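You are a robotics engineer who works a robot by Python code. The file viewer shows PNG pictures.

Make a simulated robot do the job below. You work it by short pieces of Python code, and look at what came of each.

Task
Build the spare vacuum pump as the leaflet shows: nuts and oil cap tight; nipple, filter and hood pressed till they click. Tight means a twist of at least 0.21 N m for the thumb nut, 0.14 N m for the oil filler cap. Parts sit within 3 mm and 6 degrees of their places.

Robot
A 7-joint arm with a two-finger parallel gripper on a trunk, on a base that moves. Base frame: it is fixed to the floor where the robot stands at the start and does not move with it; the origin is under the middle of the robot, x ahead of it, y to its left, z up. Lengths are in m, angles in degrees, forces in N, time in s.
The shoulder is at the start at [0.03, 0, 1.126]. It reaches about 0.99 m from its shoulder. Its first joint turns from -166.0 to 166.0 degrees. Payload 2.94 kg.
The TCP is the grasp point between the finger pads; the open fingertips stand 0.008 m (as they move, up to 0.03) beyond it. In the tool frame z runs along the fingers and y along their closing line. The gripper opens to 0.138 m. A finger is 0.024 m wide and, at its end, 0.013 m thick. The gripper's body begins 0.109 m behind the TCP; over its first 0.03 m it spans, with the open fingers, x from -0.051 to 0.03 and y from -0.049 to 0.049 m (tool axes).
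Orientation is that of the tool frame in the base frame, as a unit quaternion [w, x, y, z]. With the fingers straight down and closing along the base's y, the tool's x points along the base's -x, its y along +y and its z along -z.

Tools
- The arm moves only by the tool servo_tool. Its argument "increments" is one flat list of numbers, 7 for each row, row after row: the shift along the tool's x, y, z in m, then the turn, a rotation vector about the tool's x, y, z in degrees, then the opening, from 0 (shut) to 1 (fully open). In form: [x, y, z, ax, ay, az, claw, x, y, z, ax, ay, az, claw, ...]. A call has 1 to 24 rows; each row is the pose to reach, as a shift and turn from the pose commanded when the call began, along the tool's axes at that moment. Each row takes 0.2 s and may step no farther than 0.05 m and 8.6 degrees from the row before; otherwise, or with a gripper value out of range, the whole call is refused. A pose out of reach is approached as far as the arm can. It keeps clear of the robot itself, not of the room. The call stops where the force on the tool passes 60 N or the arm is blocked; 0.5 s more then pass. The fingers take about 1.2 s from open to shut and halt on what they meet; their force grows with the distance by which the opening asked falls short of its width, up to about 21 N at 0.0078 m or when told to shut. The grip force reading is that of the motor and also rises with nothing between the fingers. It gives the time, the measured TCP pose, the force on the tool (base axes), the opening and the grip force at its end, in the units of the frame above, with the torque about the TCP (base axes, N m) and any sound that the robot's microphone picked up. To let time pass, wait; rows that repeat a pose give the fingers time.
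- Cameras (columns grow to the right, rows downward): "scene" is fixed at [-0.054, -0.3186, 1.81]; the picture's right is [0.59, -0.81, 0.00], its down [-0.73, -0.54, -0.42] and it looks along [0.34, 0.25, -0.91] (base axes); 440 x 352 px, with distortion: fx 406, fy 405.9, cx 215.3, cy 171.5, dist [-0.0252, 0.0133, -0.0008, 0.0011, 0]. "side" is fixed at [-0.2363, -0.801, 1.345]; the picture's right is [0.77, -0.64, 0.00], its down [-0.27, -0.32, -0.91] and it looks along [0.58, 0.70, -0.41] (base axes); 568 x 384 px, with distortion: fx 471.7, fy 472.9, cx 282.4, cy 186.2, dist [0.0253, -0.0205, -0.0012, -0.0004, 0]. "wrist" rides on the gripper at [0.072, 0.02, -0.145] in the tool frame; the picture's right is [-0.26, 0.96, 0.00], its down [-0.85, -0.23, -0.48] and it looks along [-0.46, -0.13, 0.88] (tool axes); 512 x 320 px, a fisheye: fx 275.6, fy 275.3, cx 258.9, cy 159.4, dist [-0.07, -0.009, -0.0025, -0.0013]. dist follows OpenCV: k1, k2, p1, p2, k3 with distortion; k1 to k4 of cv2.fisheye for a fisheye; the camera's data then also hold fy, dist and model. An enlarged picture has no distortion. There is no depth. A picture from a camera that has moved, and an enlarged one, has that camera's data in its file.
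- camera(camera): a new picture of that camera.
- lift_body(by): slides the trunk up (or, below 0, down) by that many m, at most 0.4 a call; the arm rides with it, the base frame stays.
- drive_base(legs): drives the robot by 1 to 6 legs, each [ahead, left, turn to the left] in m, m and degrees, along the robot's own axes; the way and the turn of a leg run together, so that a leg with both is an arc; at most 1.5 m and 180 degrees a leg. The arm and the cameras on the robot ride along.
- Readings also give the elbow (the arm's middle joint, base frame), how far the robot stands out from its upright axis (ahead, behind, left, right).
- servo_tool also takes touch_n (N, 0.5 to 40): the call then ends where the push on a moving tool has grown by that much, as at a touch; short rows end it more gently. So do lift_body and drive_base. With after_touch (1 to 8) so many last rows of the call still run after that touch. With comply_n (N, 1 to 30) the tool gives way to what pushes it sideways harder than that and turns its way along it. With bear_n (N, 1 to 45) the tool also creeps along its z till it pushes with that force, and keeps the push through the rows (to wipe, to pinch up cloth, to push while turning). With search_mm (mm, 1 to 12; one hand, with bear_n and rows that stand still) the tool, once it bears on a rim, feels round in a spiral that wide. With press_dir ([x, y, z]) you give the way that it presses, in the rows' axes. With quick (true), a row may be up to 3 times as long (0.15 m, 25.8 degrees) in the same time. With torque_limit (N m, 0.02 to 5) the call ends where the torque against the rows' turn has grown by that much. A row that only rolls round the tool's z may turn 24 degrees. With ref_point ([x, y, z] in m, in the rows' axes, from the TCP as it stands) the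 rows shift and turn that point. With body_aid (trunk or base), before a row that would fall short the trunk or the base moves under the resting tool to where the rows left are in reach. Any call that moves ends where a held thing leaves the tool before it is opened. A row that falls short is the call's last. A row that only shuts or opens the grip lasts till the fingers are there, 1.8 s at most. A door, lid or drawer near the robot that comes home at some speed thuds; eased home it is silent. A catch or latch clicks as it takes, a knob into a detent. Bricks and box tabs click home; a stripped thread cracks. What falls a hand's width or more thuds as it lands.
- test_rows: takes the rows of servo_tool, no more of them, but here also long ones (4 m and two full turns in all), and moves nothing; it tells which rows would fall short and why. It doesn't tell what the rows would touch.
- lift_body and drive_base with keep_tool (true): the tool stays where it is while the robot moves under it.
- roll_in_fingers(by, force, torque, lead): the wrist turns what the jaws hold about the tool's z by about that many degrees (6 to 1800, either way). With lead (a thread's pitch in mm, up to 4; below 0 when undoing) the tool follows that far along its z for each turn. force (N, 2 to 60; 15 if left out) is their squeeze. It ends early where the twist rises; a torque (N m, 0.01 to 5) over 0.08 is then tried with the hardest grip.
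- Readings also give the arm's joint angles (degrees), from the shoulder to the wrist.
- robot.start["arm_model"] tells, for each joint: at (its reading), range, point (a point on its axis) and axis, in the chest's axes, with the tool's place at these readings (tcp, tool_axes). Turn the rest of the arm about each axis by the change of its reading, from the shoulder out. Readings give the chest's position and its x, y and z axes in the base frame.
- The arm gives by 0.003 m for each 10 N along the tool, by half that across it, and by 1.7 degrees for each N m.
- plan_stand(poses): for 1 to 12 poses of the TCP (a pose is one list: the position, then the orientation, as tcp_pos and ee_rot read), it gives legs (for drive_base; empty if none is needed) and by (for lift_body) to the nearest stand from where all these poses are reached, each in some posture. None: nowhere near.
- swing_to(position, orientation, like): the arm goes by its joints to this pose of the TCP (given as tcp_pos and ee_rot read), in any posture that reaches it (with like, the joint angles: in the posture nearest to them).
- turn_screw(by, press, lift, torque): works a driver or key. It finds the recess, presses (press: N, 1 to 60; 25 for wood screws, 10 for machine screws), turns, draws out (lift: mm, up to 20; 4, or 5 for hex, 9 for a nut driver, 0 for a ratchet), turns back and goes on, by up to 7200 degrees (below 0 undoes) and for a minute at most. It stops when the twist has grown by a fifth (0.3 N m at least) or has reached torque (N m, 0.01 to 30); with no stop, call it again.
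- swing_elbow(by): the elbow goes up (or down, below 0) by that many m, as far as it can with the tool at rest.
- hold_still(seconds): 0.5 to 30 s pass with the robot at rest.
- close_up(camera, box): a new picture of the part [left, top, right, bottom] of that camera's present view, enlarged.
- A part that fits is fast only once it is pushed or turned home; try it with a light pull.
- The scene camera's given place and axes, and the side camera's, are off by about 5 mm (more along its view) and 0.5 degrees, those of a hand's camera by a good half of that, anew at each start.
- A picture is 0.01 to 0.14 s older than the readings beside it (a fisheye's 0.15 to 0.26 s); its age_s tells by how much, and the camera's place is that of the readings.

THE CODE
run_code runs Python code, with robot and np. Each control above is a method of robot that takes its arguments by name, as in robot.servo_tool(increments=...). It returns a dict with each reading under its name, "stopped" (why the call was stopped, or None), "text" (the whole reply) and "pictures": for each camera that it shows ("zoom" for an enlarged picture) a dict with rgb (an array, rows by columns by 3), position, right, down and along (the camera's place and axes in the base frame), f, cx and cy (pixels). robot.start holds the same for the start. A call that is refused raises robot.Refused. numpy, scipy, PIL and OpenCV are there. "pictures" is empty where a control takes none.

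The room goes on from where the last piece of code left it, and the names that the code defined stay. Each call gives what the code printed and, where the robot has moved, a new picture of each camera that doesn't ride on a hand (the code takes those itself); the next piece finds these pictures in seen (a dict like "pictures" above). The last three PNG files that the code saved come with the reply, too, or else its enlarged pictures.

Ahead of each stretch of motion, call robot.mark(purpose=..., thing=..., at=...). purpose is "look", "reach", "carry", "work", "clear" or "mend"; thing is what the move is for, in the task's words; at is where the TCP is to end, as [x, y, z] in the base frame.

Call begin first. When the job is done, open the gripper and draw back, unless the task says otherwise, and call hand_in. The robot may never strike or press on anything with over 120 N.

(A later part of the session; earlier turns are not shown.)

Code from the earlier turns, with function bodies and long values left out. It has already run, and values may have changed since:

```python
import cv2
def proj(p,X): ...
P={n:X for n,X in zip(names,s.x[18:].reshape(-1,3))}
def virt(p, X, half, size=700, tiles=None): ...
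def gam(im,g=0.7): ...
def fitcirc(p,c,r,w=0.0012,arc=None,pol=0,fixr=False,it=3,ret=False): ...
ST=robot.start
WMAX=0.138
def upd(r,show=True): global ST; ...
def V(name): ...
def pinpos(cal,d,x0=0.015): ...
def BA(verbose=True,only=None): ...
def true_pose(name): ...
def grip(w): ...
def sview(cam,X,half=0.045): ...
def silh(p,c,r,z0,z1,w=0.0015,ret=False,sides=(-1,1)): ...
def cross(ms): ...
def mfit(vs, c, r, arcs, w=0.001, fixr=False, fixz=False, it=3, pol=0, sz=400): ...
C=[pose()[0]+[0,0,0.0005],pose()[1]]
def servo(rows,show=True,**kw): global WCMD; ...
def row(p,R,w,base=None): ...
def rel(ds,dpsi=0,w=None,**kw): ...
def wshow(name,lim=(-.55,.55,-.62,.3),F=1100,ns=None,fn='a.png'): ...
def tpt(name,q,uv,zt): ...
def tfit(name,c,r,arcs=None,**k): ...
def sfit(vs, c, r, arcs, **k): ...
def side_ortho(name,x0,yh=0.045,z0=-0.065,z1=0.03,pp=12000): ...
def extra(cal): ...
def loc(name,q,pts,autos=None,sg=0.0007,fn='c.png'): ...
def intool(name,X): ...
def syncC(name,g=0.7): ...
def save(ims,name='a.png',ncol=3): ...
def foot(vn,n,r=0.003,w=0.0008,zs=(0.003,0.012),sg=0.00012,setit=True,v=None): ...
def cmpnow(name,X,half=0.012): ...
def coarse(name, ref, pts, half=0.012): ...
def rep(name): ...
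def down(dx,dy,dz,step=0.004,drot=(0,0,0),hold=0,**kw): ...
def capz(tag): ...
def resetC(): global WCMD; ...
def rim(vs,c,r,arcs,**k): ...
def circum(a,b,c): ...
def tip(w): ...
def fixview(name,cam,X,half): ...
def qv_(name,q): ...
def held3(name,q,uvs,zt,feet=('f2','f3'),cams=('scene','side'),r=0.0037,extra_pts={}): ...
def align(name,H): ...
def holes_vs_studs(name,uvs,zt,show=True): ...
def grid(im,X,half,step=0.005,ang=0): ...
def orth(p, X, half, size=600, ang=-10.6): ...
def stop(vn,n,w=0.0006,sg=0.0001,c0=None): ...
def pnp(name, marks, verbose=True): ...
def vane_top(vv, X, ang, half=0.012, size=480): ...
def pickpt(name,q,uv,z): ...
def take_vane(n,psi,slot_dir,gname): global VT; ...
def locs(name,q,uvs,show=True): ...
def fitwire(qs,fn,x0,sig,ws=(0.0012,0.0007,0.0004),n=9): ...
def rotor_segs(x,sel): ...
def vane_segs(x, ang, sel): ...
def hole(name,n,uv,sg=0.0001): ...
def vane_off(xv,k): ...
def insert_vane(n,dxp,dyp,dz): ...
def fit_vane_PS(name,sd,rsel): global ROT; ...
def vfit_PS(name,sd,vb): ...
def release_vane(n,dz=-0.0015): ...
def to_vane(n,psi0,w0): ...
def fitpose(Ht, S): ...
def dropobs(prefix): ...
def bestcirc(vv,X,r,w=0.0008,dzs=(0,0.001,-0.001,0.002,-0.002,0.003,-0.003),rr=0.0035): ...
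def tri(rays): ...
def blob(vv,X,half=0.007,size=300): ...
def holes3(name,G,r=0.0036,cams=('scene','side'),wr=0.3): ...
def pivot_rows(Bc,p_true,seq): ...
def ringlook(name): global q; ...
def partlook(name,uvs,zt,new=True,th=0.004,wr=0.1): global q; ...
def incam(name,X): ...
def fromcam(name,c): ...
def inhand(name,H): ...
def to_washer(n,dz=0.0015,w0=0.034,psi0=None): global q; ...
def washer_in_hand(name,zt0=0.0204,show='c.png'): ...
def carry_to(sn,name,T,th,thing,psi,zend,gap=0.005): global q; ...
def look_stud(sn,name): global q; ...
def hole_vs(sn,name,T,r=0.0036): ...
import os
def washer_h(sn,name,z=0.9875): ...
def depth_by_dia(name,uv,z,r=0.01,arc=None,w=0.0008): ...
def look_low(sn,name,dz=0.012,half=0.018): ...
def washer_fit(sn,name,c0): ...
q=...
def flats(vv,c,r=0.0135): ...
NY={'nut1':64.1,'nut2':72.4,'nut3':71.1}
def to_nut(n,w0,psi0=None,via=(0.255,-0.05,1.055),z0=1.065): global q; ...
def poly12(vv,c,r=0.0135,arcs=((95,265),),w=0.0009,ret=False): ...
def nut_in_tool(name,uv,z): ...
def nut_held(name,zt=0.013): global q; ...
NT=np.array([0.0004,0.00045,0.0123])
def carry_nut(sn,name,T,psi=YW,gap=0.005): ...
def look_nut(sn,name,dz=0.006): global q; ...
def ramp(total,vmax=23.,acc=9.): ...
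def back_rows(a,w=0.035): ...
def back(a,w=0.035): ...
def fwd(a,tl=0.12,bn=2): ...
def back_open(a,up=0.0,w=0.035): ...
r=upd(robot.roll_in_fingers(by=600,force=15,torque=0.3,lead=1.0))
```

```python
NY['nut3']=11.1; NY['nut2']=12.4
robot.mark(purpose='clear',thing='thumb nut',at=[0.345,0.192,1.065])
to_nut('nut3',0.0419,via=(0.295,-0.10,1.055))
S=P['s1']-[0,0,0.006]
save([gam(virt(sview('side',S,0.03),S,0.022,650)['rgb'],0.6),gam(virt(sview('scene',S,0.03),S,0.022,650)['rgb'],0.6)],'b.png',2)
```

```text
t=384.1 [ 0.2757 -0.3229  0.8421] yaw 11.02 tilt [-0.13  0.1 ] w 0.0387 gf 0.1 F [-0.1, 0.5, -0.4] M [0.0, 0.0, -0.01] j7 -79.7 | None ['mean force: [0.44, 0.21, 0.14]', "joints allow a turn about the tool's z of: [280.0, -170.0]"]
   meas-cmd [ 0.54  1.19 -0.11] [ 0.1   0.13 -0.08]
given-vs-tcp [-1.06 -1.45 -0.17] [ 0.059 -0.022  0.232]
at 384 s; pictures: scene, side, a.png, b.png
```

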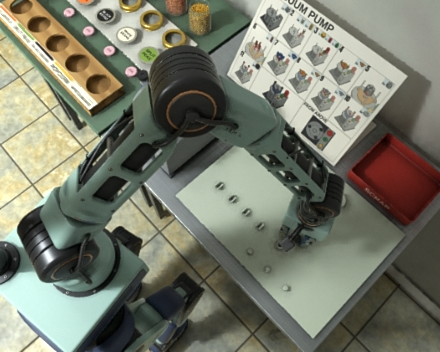

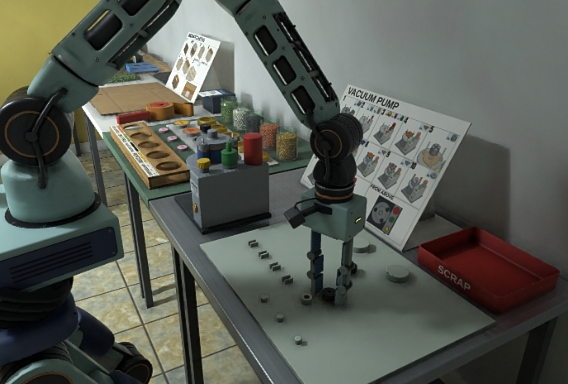

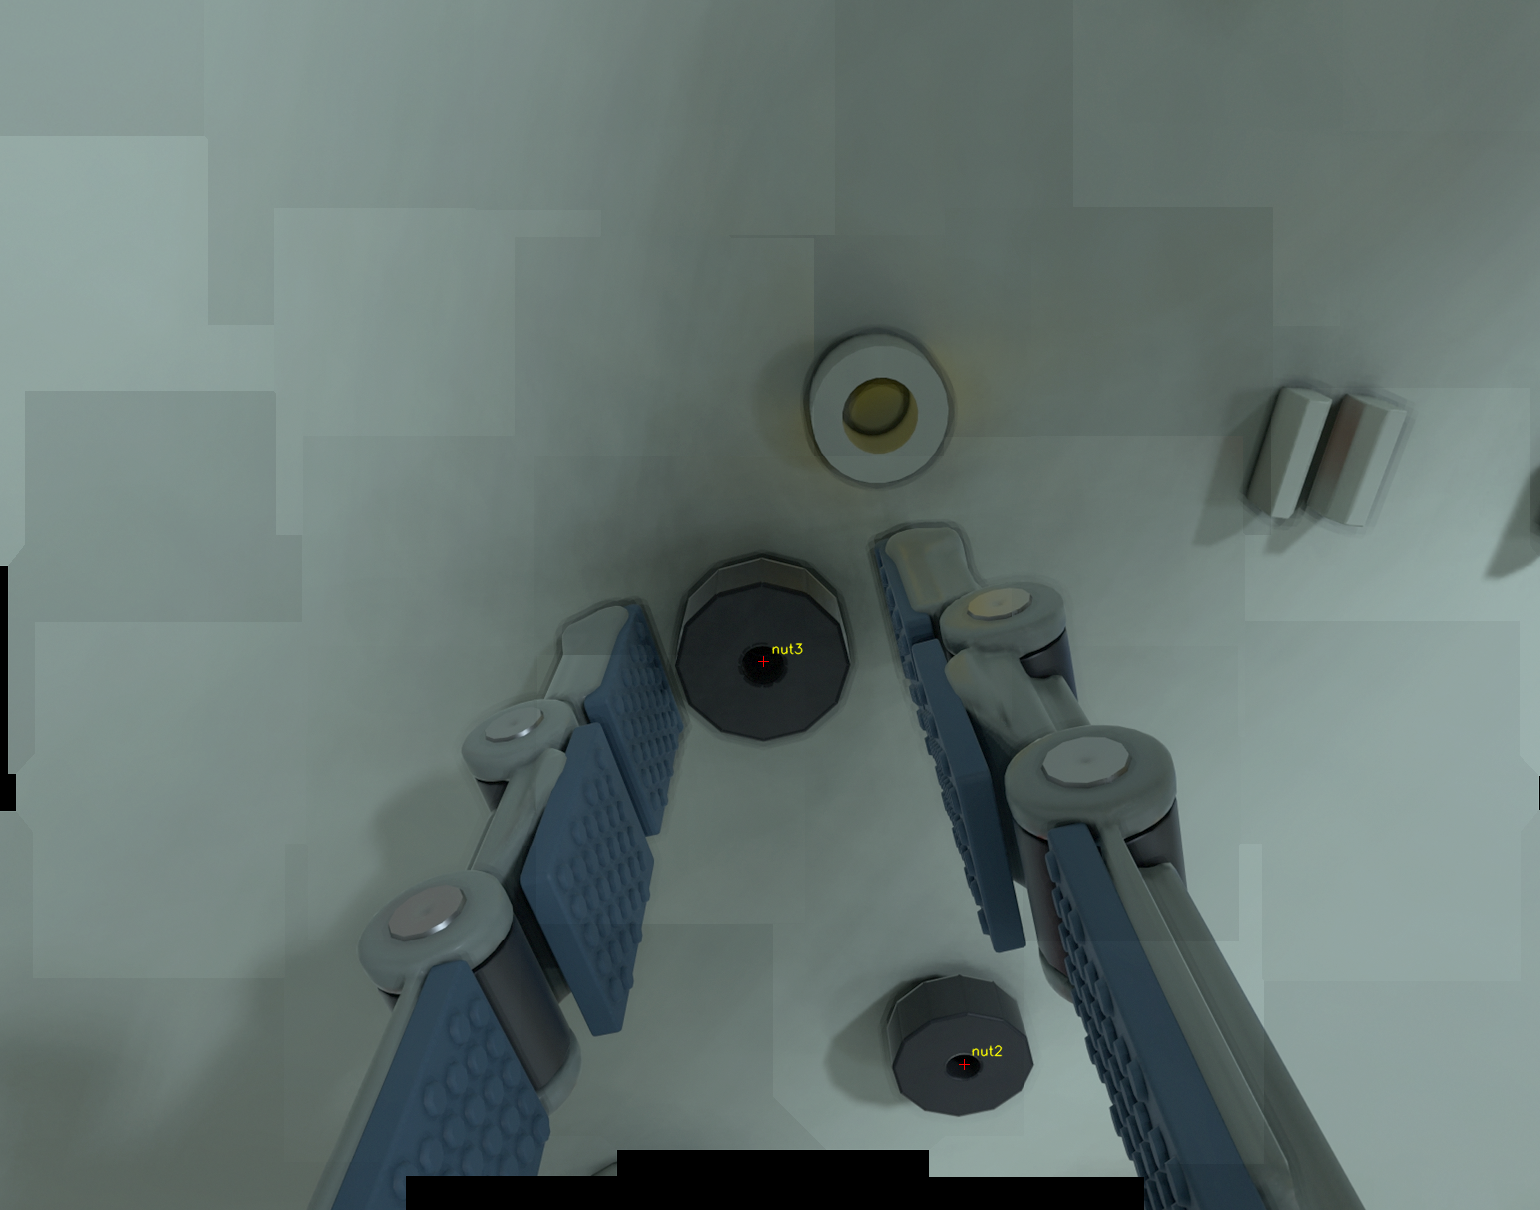

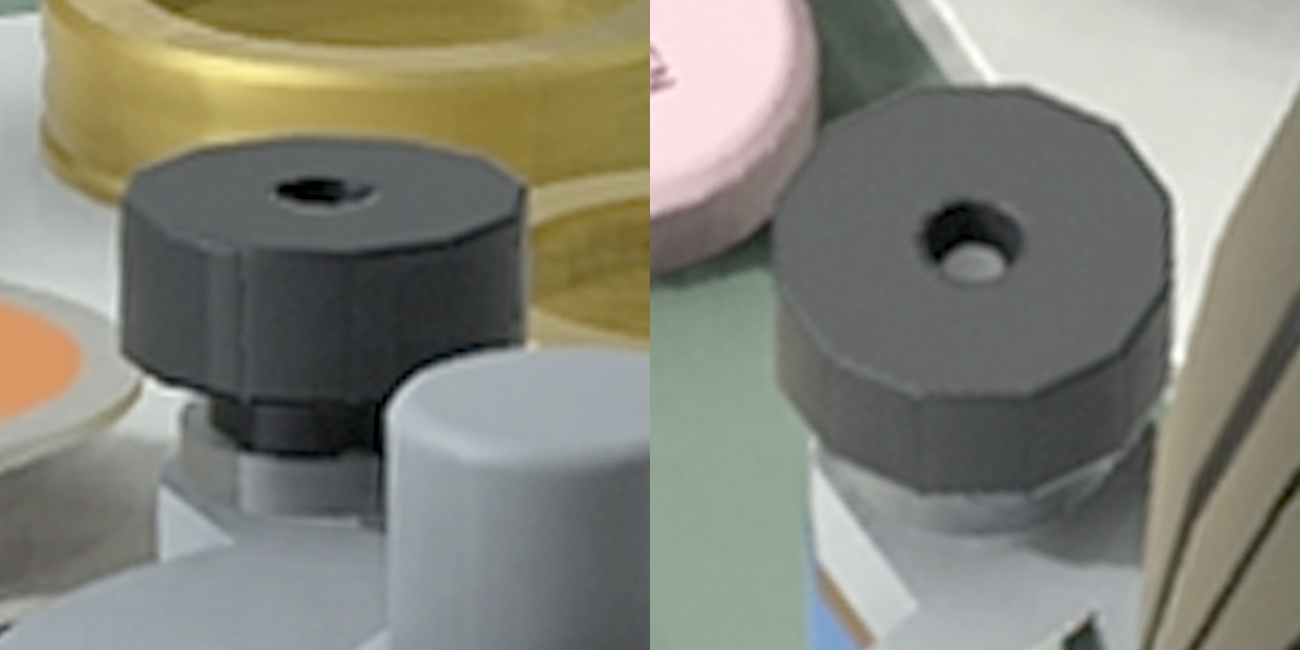

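```python
T=nut_in_tool('nut3_g',(763,664),P['nut3'][2])
```

```text
AF 27.06 ph 11.0 yaw%30 11.0 0.014 tool by z [ 0.19 -1.45 14.09] by size [ 0.34 -1.4  13.76]
at 384 s; pictures: c.png
```

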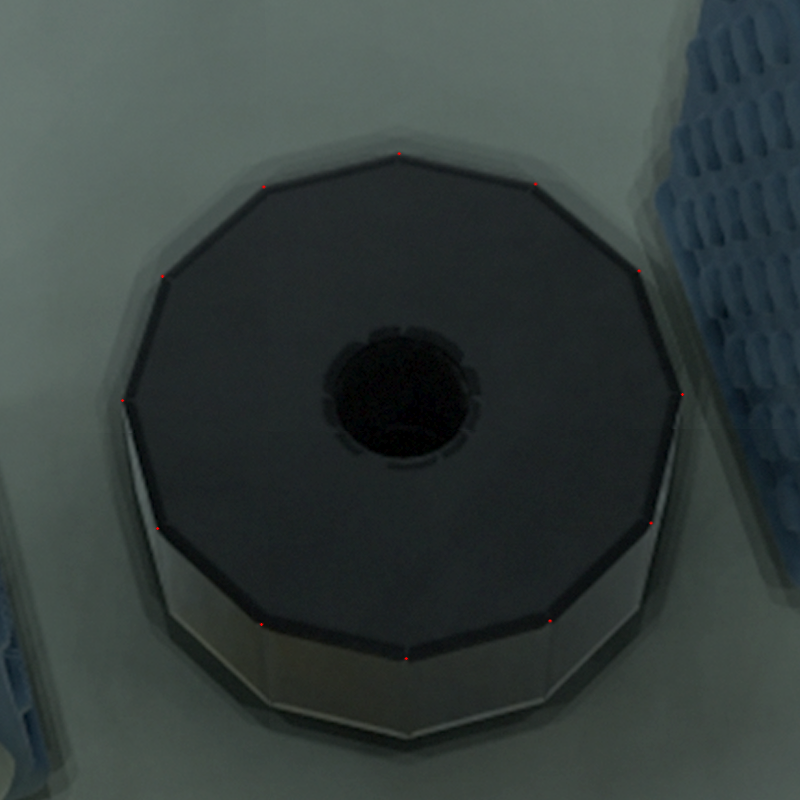

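```python
grip(0)
NT=nut_held('nut3_c',0.0139)
if 0.024<ST['gripper_width']<0.029 and abs(NT[0])<0.002:
    carry_nut('s2','nut3_h',NT)
    H,d=hole_vs('s2','nut3_h',NT,r=0.0033)
```

```text
t=384.9 [ 0.2757 -0.3229  0.8421] yaw 11.02 tilt [-0.13  0.1 ] w 0.0283 gf 20.7 F [-0.1, -0.4, -0.1] M [-0.01, 0.02, -0.02] j7 -79.7 | None ['mean force: [-0.44, 0.13, -0.26]', "joints allow a turn about the tool's z of: [280.0, -170.0]"]
given-vs-tcp [-1.06 -1.45 -0.17] [ 0.049 -0.035  0.23 ]
AF 27.16 ph 10.9 yaw%30 11.0 0.018 tool by z [ 0.59  0.53 13.9 ] by size [ 1.03  0.64 12.95]
t=389.2 [0.3659 0.1016 1.0343] yaw 57.80 tilt [ 0.06 -0.1 ] w 0.0283 gf 20.8 F [0.0, -1.3, -1.1] M [0.04, -0.01, -0.04] j7 -50.5 | None ['mean force: [-0.32, 0.14, 0.04]', "joints allow a turn about the tool's z of: [270.0, -130.0]"]
   meas-cmd [-0.97 -1.84 -0.49] [-0.1  -0.06 -0.2 ]
given-vs-tcp [0.12 0.77 0.77] [-0.081 -0.02   0.2  ]
[ 364.93  101.67 1020.45] [0.43, 0.02, 0.02]
hole [0.3649 0.1017 1.0204] to stud mm [  1.18   1.55 -20.76]
at 389 s; pictures: scene, side, b.png, c.png
```

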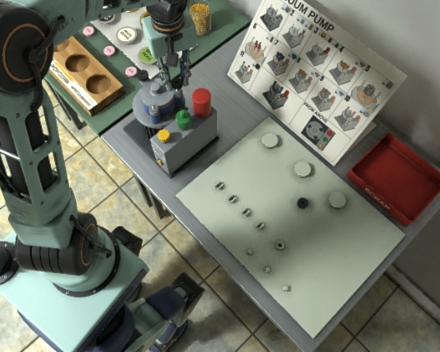

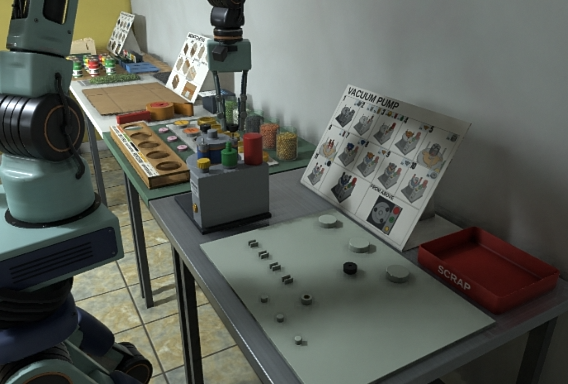

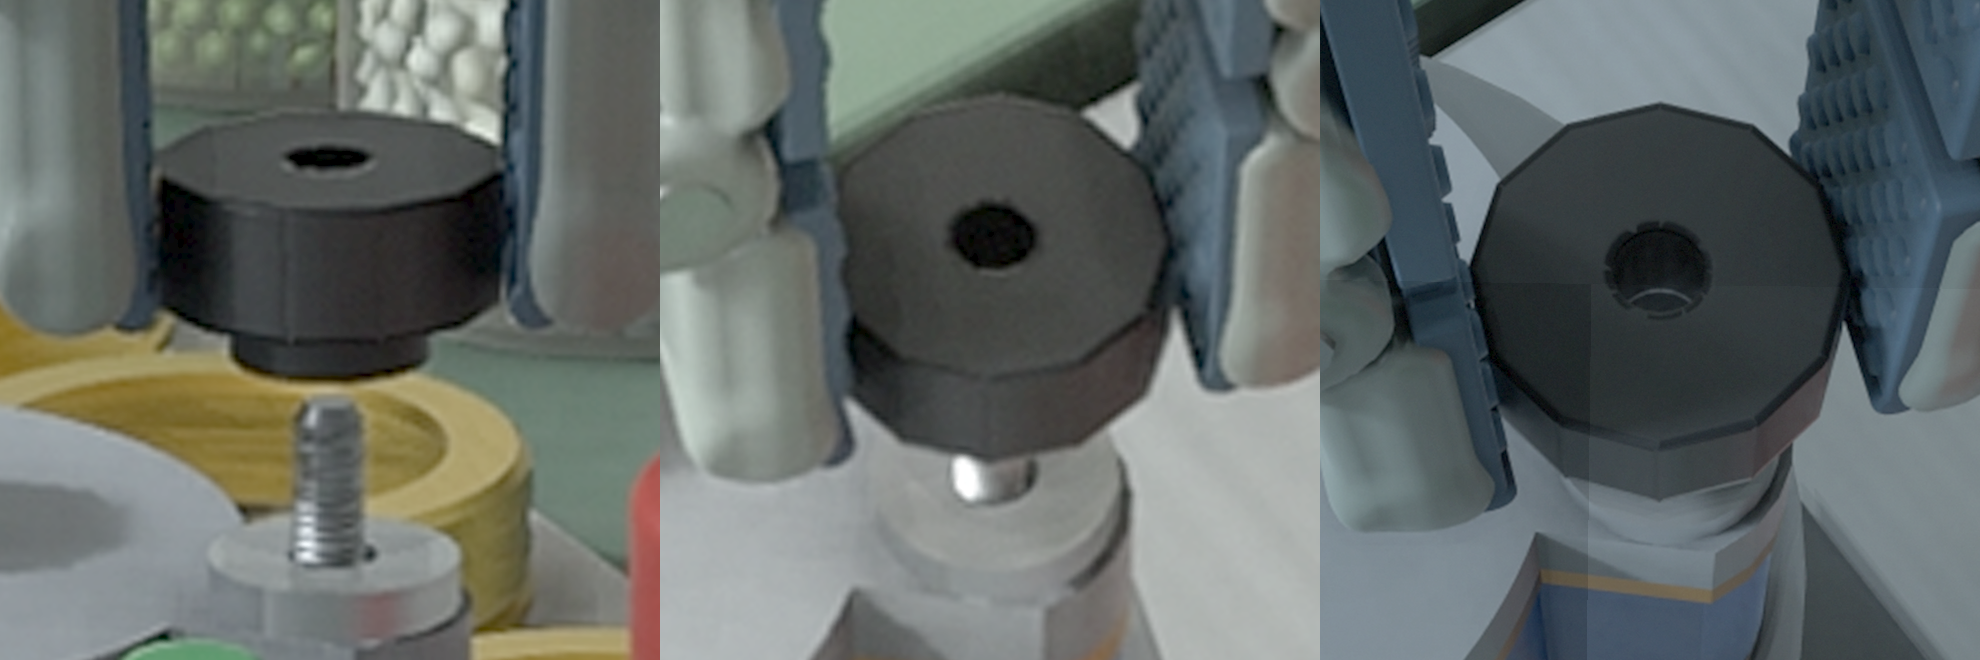

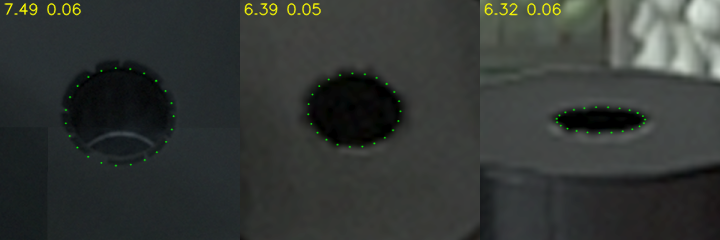

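```python
def lower_nut(dx,dy):
    return rel([[dx*0.8,dy*0.8,-0.0012]]+[[dx,dy,-0.003*k] for k in range(1,7)],touch_n=3)
r=lower_nut(0.0011,0.0014)
look_nut('s2','nut3_t'); H,d=hole_vs('s2','nut3_t',NT,r=0.0033)
```

```text
t=391.1 [0.3659 0.1032 1.0221] yaw 57.80 tilt [-0.04 -0.16] w 0.0283 gf 21.5 F [-2.1, -2.5, -0.2] M [0.0, 0.06, 0.03] j7 -50.6 | stopped in row 7: the force on the tool changed by as much as was asked; the commanded pose now lies on the row's line, as far along as the tool got ["joints allow a turn about the tool's z of: [270.0, -130.0]", "stopped in row 7: the force on the tool changed by as much as was asked; the commanded pose now lies on the row's line, as far along as the tool got"]
given-vs-tcp [ 0.47  1.43 -0.08] [-0.099  0.156  0.152]
[ 366.13  103.53 1007.24] [0.59, 0.01, 0.0]
hole [0.3661 0.1035 1.0072] to stud mm [-0.02 -0.31 -7.55]
at 391 s; pictures: scene, side, b.png, c.png
```

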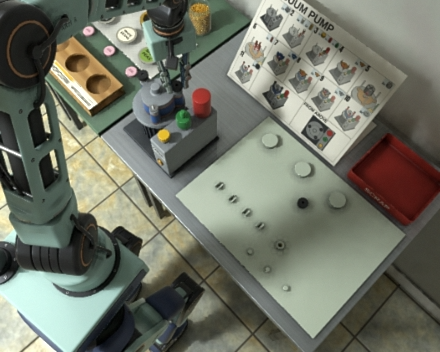

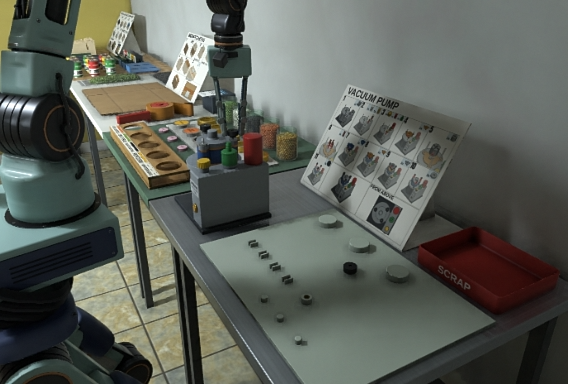

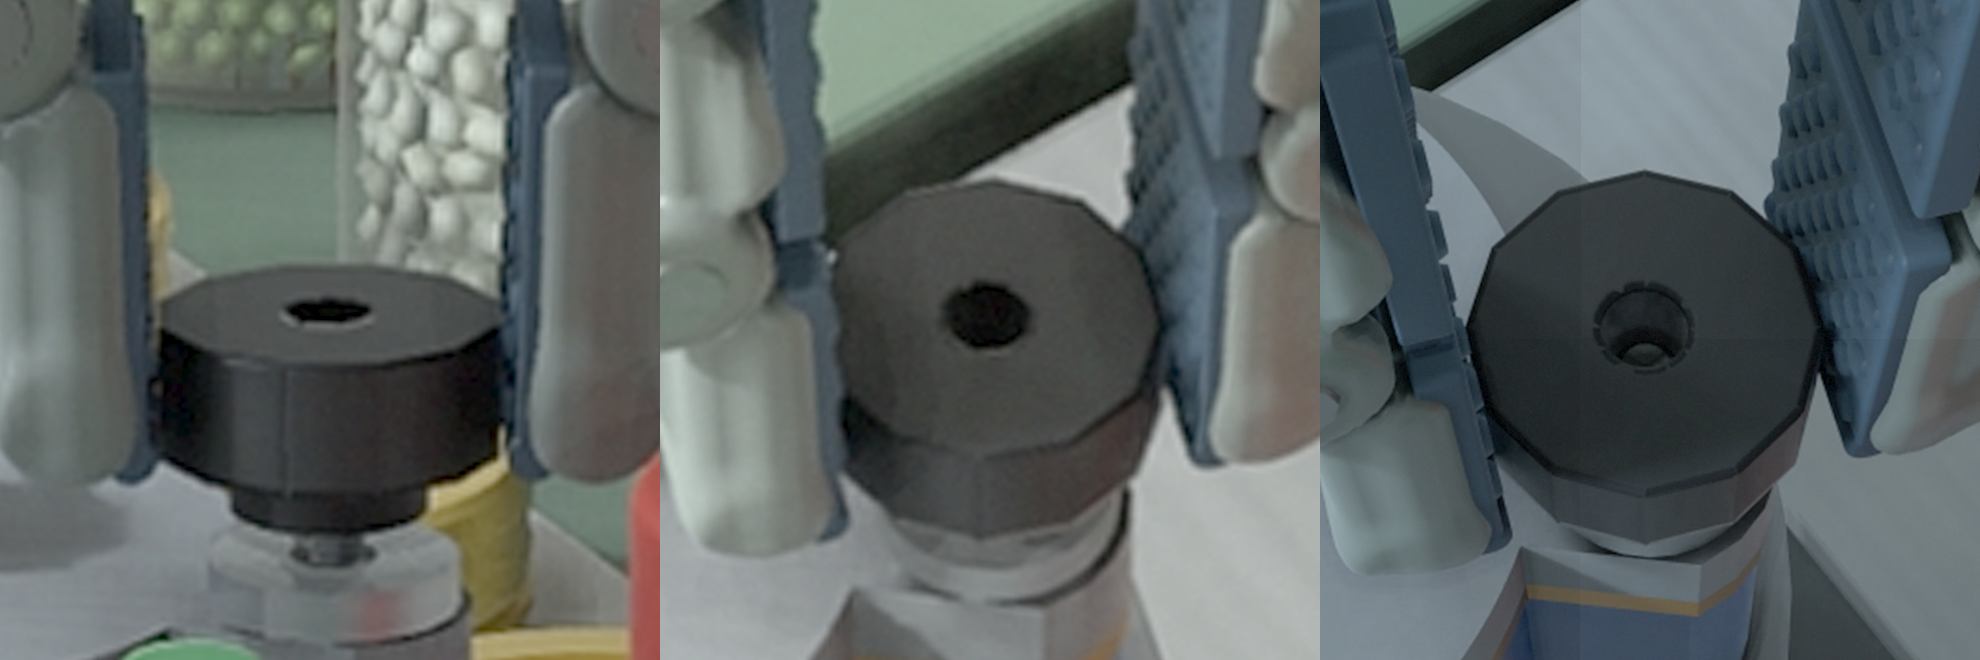

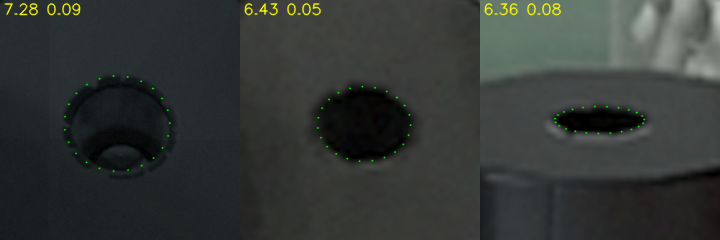

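```python
def nut_z(sn,name):
    S=P[sn]; vv=fixview(name+'side','side',S+[0,0,0.005],0.03)
    g=blob(vv,np.r_[S[:2],NZ[0]],half=0.005); c,r_,e,qq=fitcirc(vv,g,0.0031,w=0.0008,ret=True)
    o=np.array(vv['position']); dvec=c-o; t=((S[:2]-o[:2])@dvec[:2])/(dvec[:2]@dvec[:2]); z=o[2]+t*dvec[2]
    print('nut top %.4f'%z,'dia',round(2000*r_,2),round(e,2)); NZ[0]=z
    return z,cv2.resize(gam(virt(vv,S,0.022,400)['rgb'],0.6),(400,400))
NZ=[1.0072]; print(nut_z('s2','tmp')[0])
robot.mark(purpose='work',thing='thumb nut',at=[0.366,0.103,1.016])
d=C[1].T@np.array([-0.0003,-0.0003,0])
r=servo([[d[0],d[1],0,0,0,a,0] for a in ramp(210,acc=8.)],bear_n=3,torque_limit=0.15)
NZ[0]-=0.0005; z,im=nut_z('s2','tmp'); ims=[im]
if not r['stopped']:
    r=back(330)
    if not r['stopped']:
        r=fwd(330); NZ[0]-=0.0009; z,im=nut_z('s2','tmp'); ims.append(im)
save(ims,'a.png',4)
```

```text
nut top 1.0073 dia 6.42 0.07
1.0073151728414986
t=394.0 [0.3646 0.1027 1.021 ] yaw -151.76 tilt [-0.11 -0.03] w 0.0283 gf 21.0 F [-3.2, -3.4, 3.5] M [-0.04, 0.15, 0.02] j7 142.9 | None ["joints allow a turn about the tool's z of: [60.0, -340.0]"]
nut top 1.0067 dia 6.39 0.06
t=399.4 [0.3686 0.1024 1.0196] yaw 178.28 tilt [-0.   -0.23] w 0.0274 gf 21.0 F [-0.9, -2.1, -0.4] M [-0.08, 0.03, 0.04] j7 -162.9 | None ['mean force: [0.13, -0.58, 0.1]', "joints allow a turn about the tool's z of: [360.0, -10.0]"]
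t=403.4 [0.3655 0.1015 1.0177] yaw -152.09 tilt [-0.14  0.08] w 0.0257 gf 20.2 F [-4.7, -3.8, 2.6] M [-0.11, 0.18, 0.02] j7 147.9 | None ["joints allow a turn about the tool's z of: [60.0, -360.0]"]
nut top 1.0057 dia 6.11 0.08
at 403 s; pictures: scene, side, a.png
```

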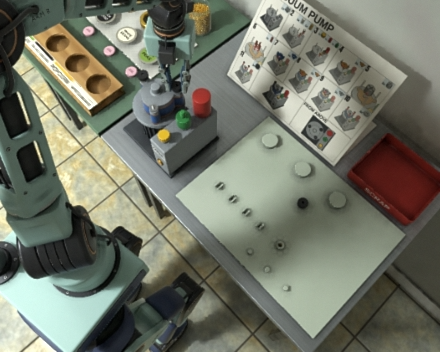

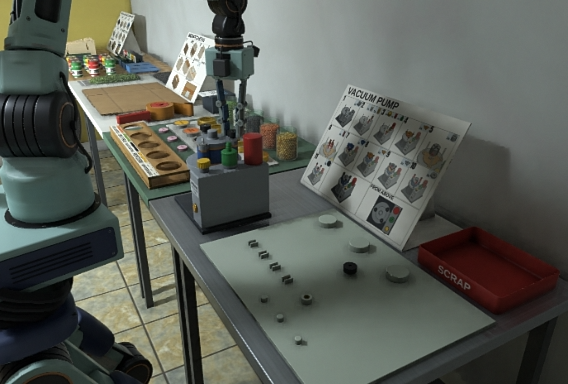

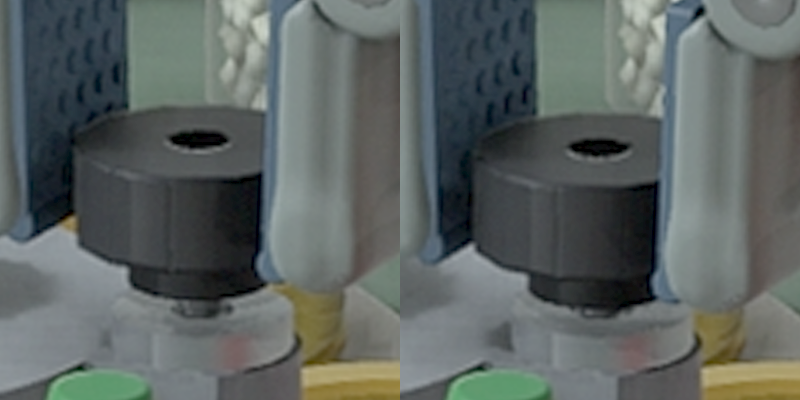

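```python
def back(a,w=0.035,sh=(0,0,0),close=True):
    o=w/WMAX; d=list(C[1].T@np.array(sh,float))
    rows=[[0,0,0,0,0,0,o]]+[d+[0,0,-x,o] for x in ramp(a,acc=8.)]
    if close: rows+=[d+[0,0,-a,o],d+[0,0,-a,0]]
    return servo(rows)
ims=[]
for k in range(2):
    r=back(330,sh=(-0.0006,-0.0005,0.0007) if k==0 else (0,0,0.0007))
    if r['stopped']: break
    r=fwd(330); NZ[0]-=0.0009; z,im=nut_z('s2','tmp'); ims.append(im)
    if r['stopped'] or z<1.0045: break
save(ims,'a.png',4)
```

```text
t=409.2 [0.3654 0.1017 1.0181] yaw 178.17 tilt [-0.   -0.23] w 0.0275 gf 21.1 F [0.5, -0.2, -0.4] M [-0.06, -0.03, 0.05] j7 -160.4 | None ['mean force: [0.37, -0.12, 0.05]', "joints allow a turn about the tool's z of: [360.0, -10.0]"]
t=413.2 [0.367  0.1038 1.0174] yaw -152.12 tilt [-0.08 -0.14] w 0.0275 gf 20.9 F [-2.0, -2.3, 3.7] M [0.0, 0.0, 0.02] j7 151.6 | None ["joints allow a turn about the tool's z of: [60.0, -360.0]"]
nut top 1.0049 dia 6.3 0.09
t=418.0 [0.3669 0.1039 1.0176] yaw 177.82 tilt [ 0.22 -0.23] w 0.0279 gf 21.1 F [0.1, -2.9, 0.4] M [-0.07, 0.0, -0.01] j7 -158.5 | None ['mean force: [-0.06, -0.72, 0.14]', "joints allow a turn about the tool's z of: [360.0, -60.0]"]
t=422.0 [0.3652 0.1026 1.0171] yaw -152.23 tilt [-0.08 -0.14] w 0.0279 gf 21.4 F [0.6, -4.5, 3.3] M [-0.01, 0.0, 0.03] j7 153.6 | None ["joints allow a turn about the tool's z of: [60.0, -360.0]"]
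nut top 1.0039 dia 6.33 0.11
at 422 s; pictures: scene, side, a.png
```

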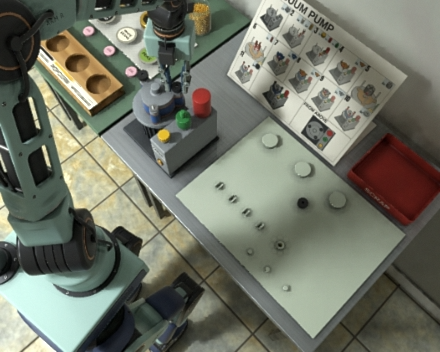

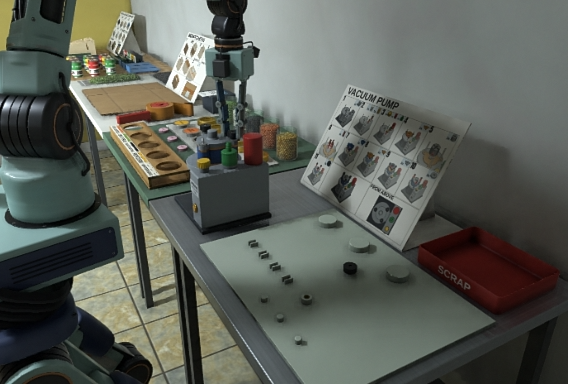

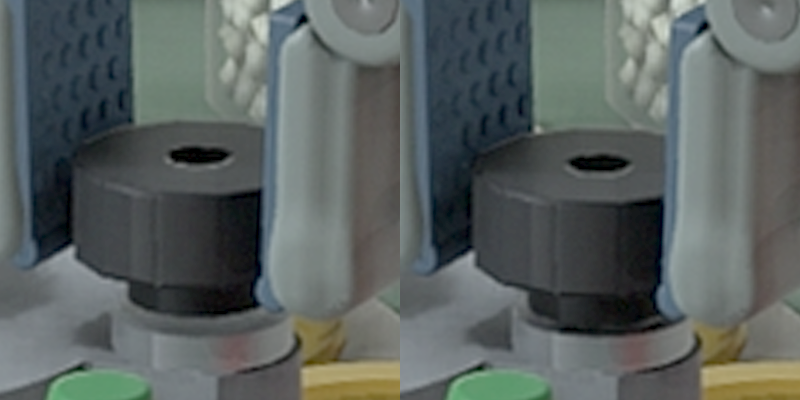

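```python
r=back(270,sh=(0,-0.0003,0.001),close=False)
r=upd(robot.roll_in_fingers(by=600,force=15,torque=0.3,lead=1.0)); resetC()
look_nut('s2','nut3_f')
```

```text
t=426.1 [0.3651 0.1038 1.0182] yaw 118.15 tilt [-0.2   0.12] w 0.0348 gf 0.0 F [-1.2, 0.5, 0.0] M [-0.01, -0.02, -0.03] j7 -100.5 | None ["joints allow a turn about the tool's z of: [330.0, -120.0]"]
t=443.1 [0.3653 0.1016 1.0171] yaw -133.84 tilt [-0.11 -0.04] w 0.0423 gf 0.0 F [-0.7, 0.0, -0.2] M [-0.01, 0.03, 0.0] j7 132.8 | the twist at the wrist rose to the torque asked for ['mean force: [0.17, 0.26, 0.14]', 'fingers rolled: 292.0', 'strokes: 3', 'stopped: the twist at the wrist rose to the torque asked for']
given-vs-tcp [ 1.37 -0.04  0.15] [ 0.056 -0.031 -0.024]
at 443 s; pictures: scene, side, b.png
```

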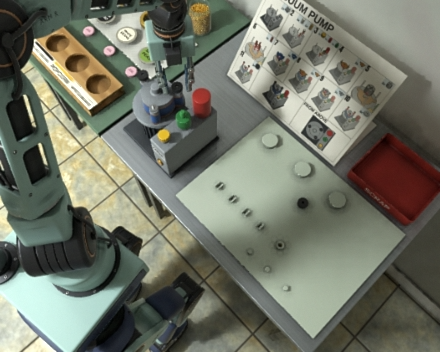

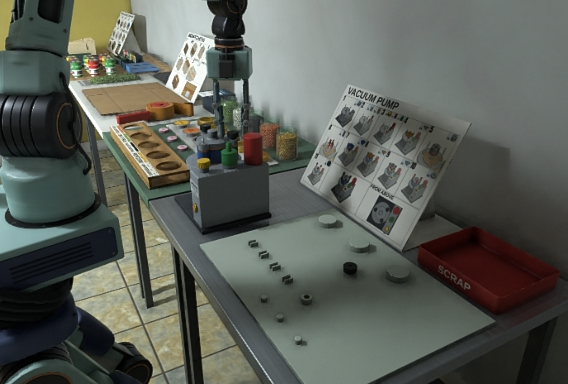

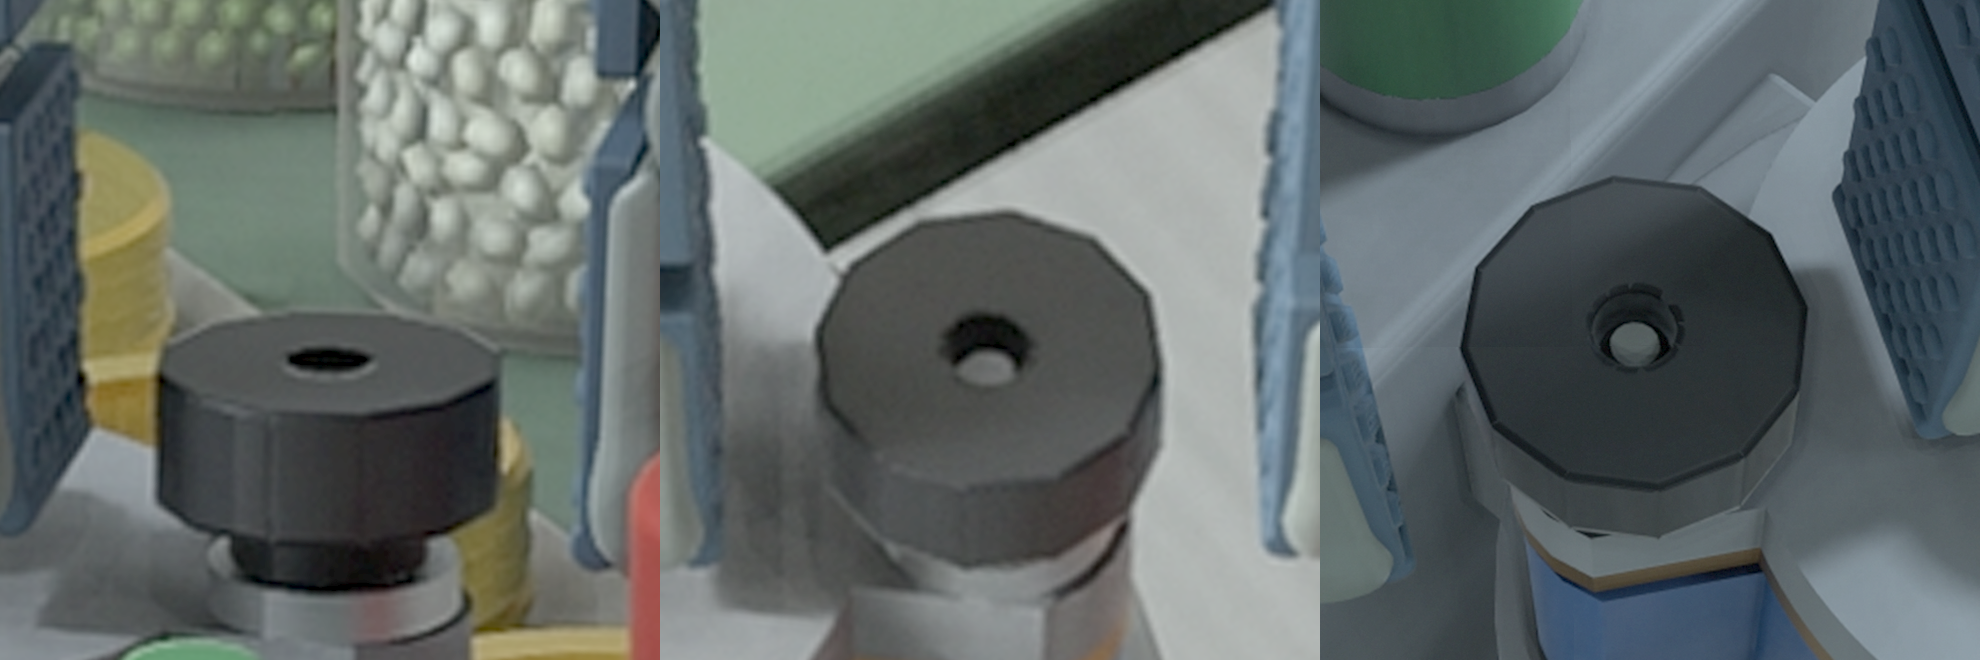

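```python
NY['nut2']=-17.6
robot.mark(purpose='clear',thing='thumb nut',at=[0.365,0.102,1.07])
to_nut('nut2',0.0423,via=(0.366,-0.11,1.06),z0=1.07)
os.remove('b.png')
T=nut_in_tool('nut2_g',proj(dict(V('nut2_g'),**{k:q[k] for k in ('f','cx','cy')}),P['nut2'])[0],P['nut2'][2])
```

```text
t=447.9 [ 0.3646 -0.2927  0.8422] yaw -17.83 tilt [-0.17  0.38] w 0.0391 gf 0.1 F [0.7, 0.2, 0.3] M [0.0, -0.03, 0.0] j7 -31.4 | None ['mean force: [0.5, -0.25, 0.09]', "joints allow a turn about the tool's z of: [230.0, -200.0]"]
   meas-cmd [-1.24 -1.17 -0.02] [ 0.37  0.17 -0.23]
given-vs-tcp [ 0.93  0.66 -0.45] [-0.132  0.022  0.071]
AF 27.17 ph 12.1 yaw%30 12.2 0.032 tool by z [-0.73  1.24 14.18] by size [-0.27  1.35 13.21]
at 448 s; pictures: scene, side, a.png, c.png
```

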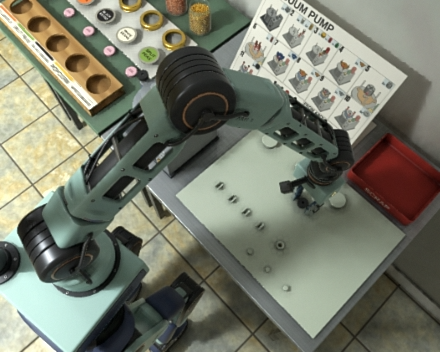

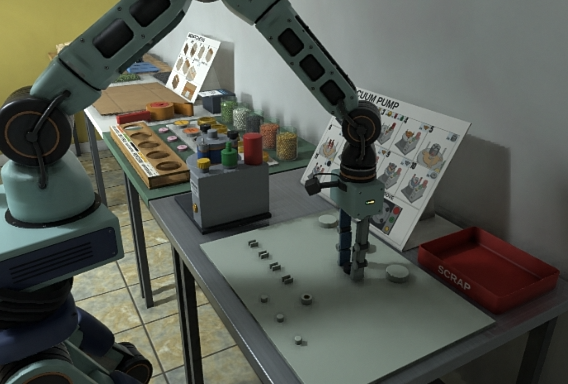

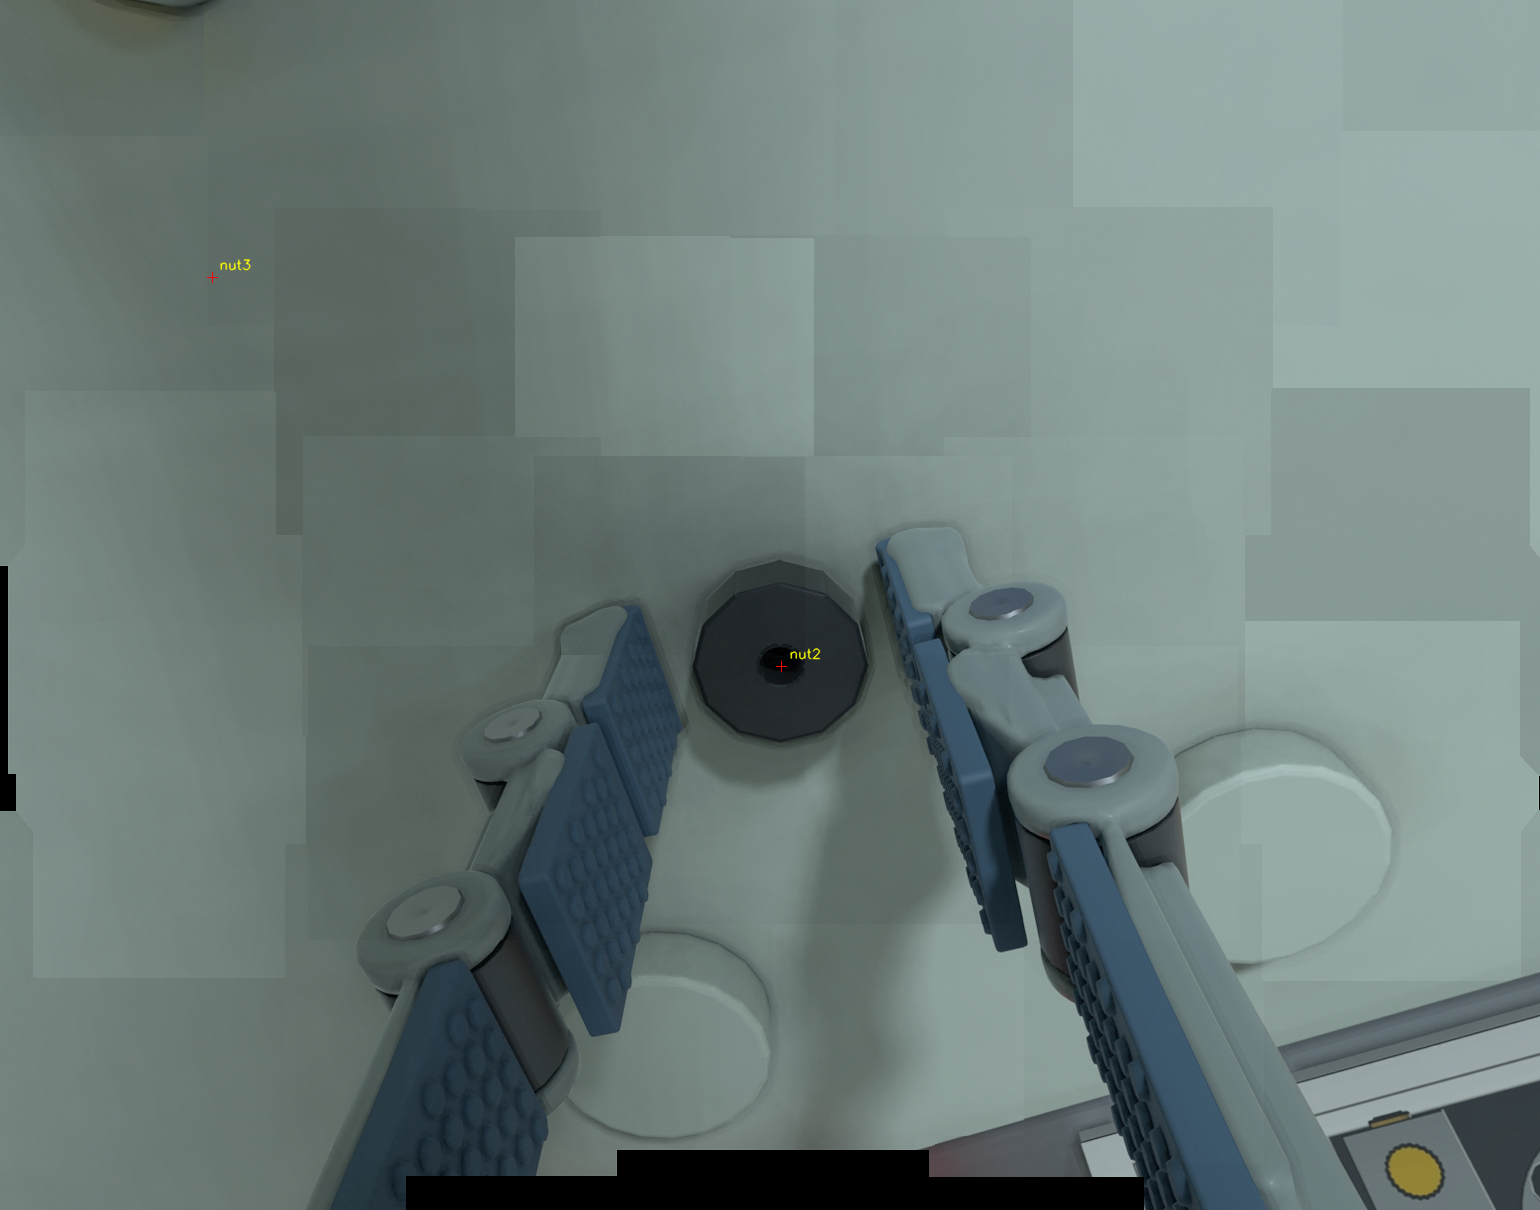

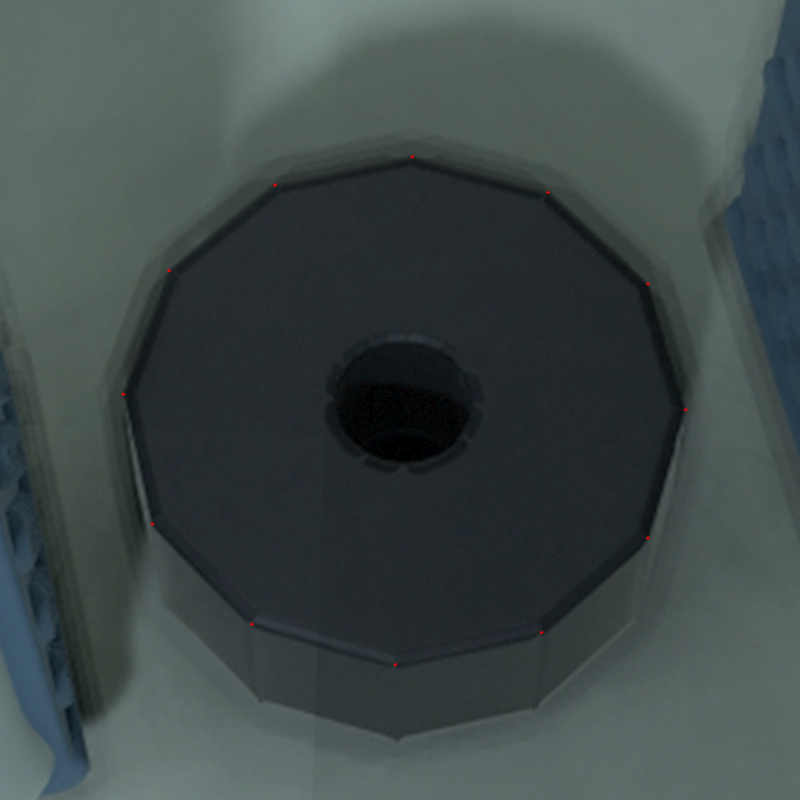

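```python
grip(0)
NT=nut_held('nut2_c',0.0137)
if 0.024<ST['gripper_width']<0.029 and abs(NT[0])<0.002:
    carry_nut('s3','nut2_h',NT)
    H,d=hole_vs('s3','nut2_h',NT,r=0.0033)
```

```text
t=448.7 [ 0.3646 -0.2926  0.8424] yaw -17.83 tilt [-0.17  0.38] w 0.0267 gf 20.8 F [0.0, 0.8, 0.6] M [-0.01, -0.03, 0.04] j7 -31.4 | None ['mean force: [-0.05, 0.11, 0.01]', "joints allow a turn about the tool's z of: [230.0, -200.0]"]
given-vs-tcp [ 0.83  0.66 -0.45] [-0.142  0.006  0.075]
AF 27.29 ph 12.4 yaw%30 12.2 0.03 tool by z [-0.92  0.42 13.7 ] by size [-0.13  0.62 12.05]
t=452.8 [0.2913 0.1177 1.0341] yaw 57.74 tilt [-0.26 -0.01] w 0.0267 gf 20.9 F [1.6, 0.0, -0.2] M [0.01, 0.02, -0.03] j7 -39.1 | None ['mean force: [-0.13, -0.05, -0.32]', "joints allow a turn about the tool's z of: [210.0, -130.0]"]
   meas-cmd [ 0.15  1.49 -0.49] [-0.01  0.26 -0.26]
given-vs-tcp [0.89 2.15 1.05] [-0.014 -0.04   0.09 ]
[ 291.52  119.73 1020.46] [0.8, 0.06, 0.06]
hole [0.2915 0.1197 1.0205] to stud mm [ -0.24  -2.52 -20.77]
at 453 s; pictures: scene, side, b.png, c.png
```

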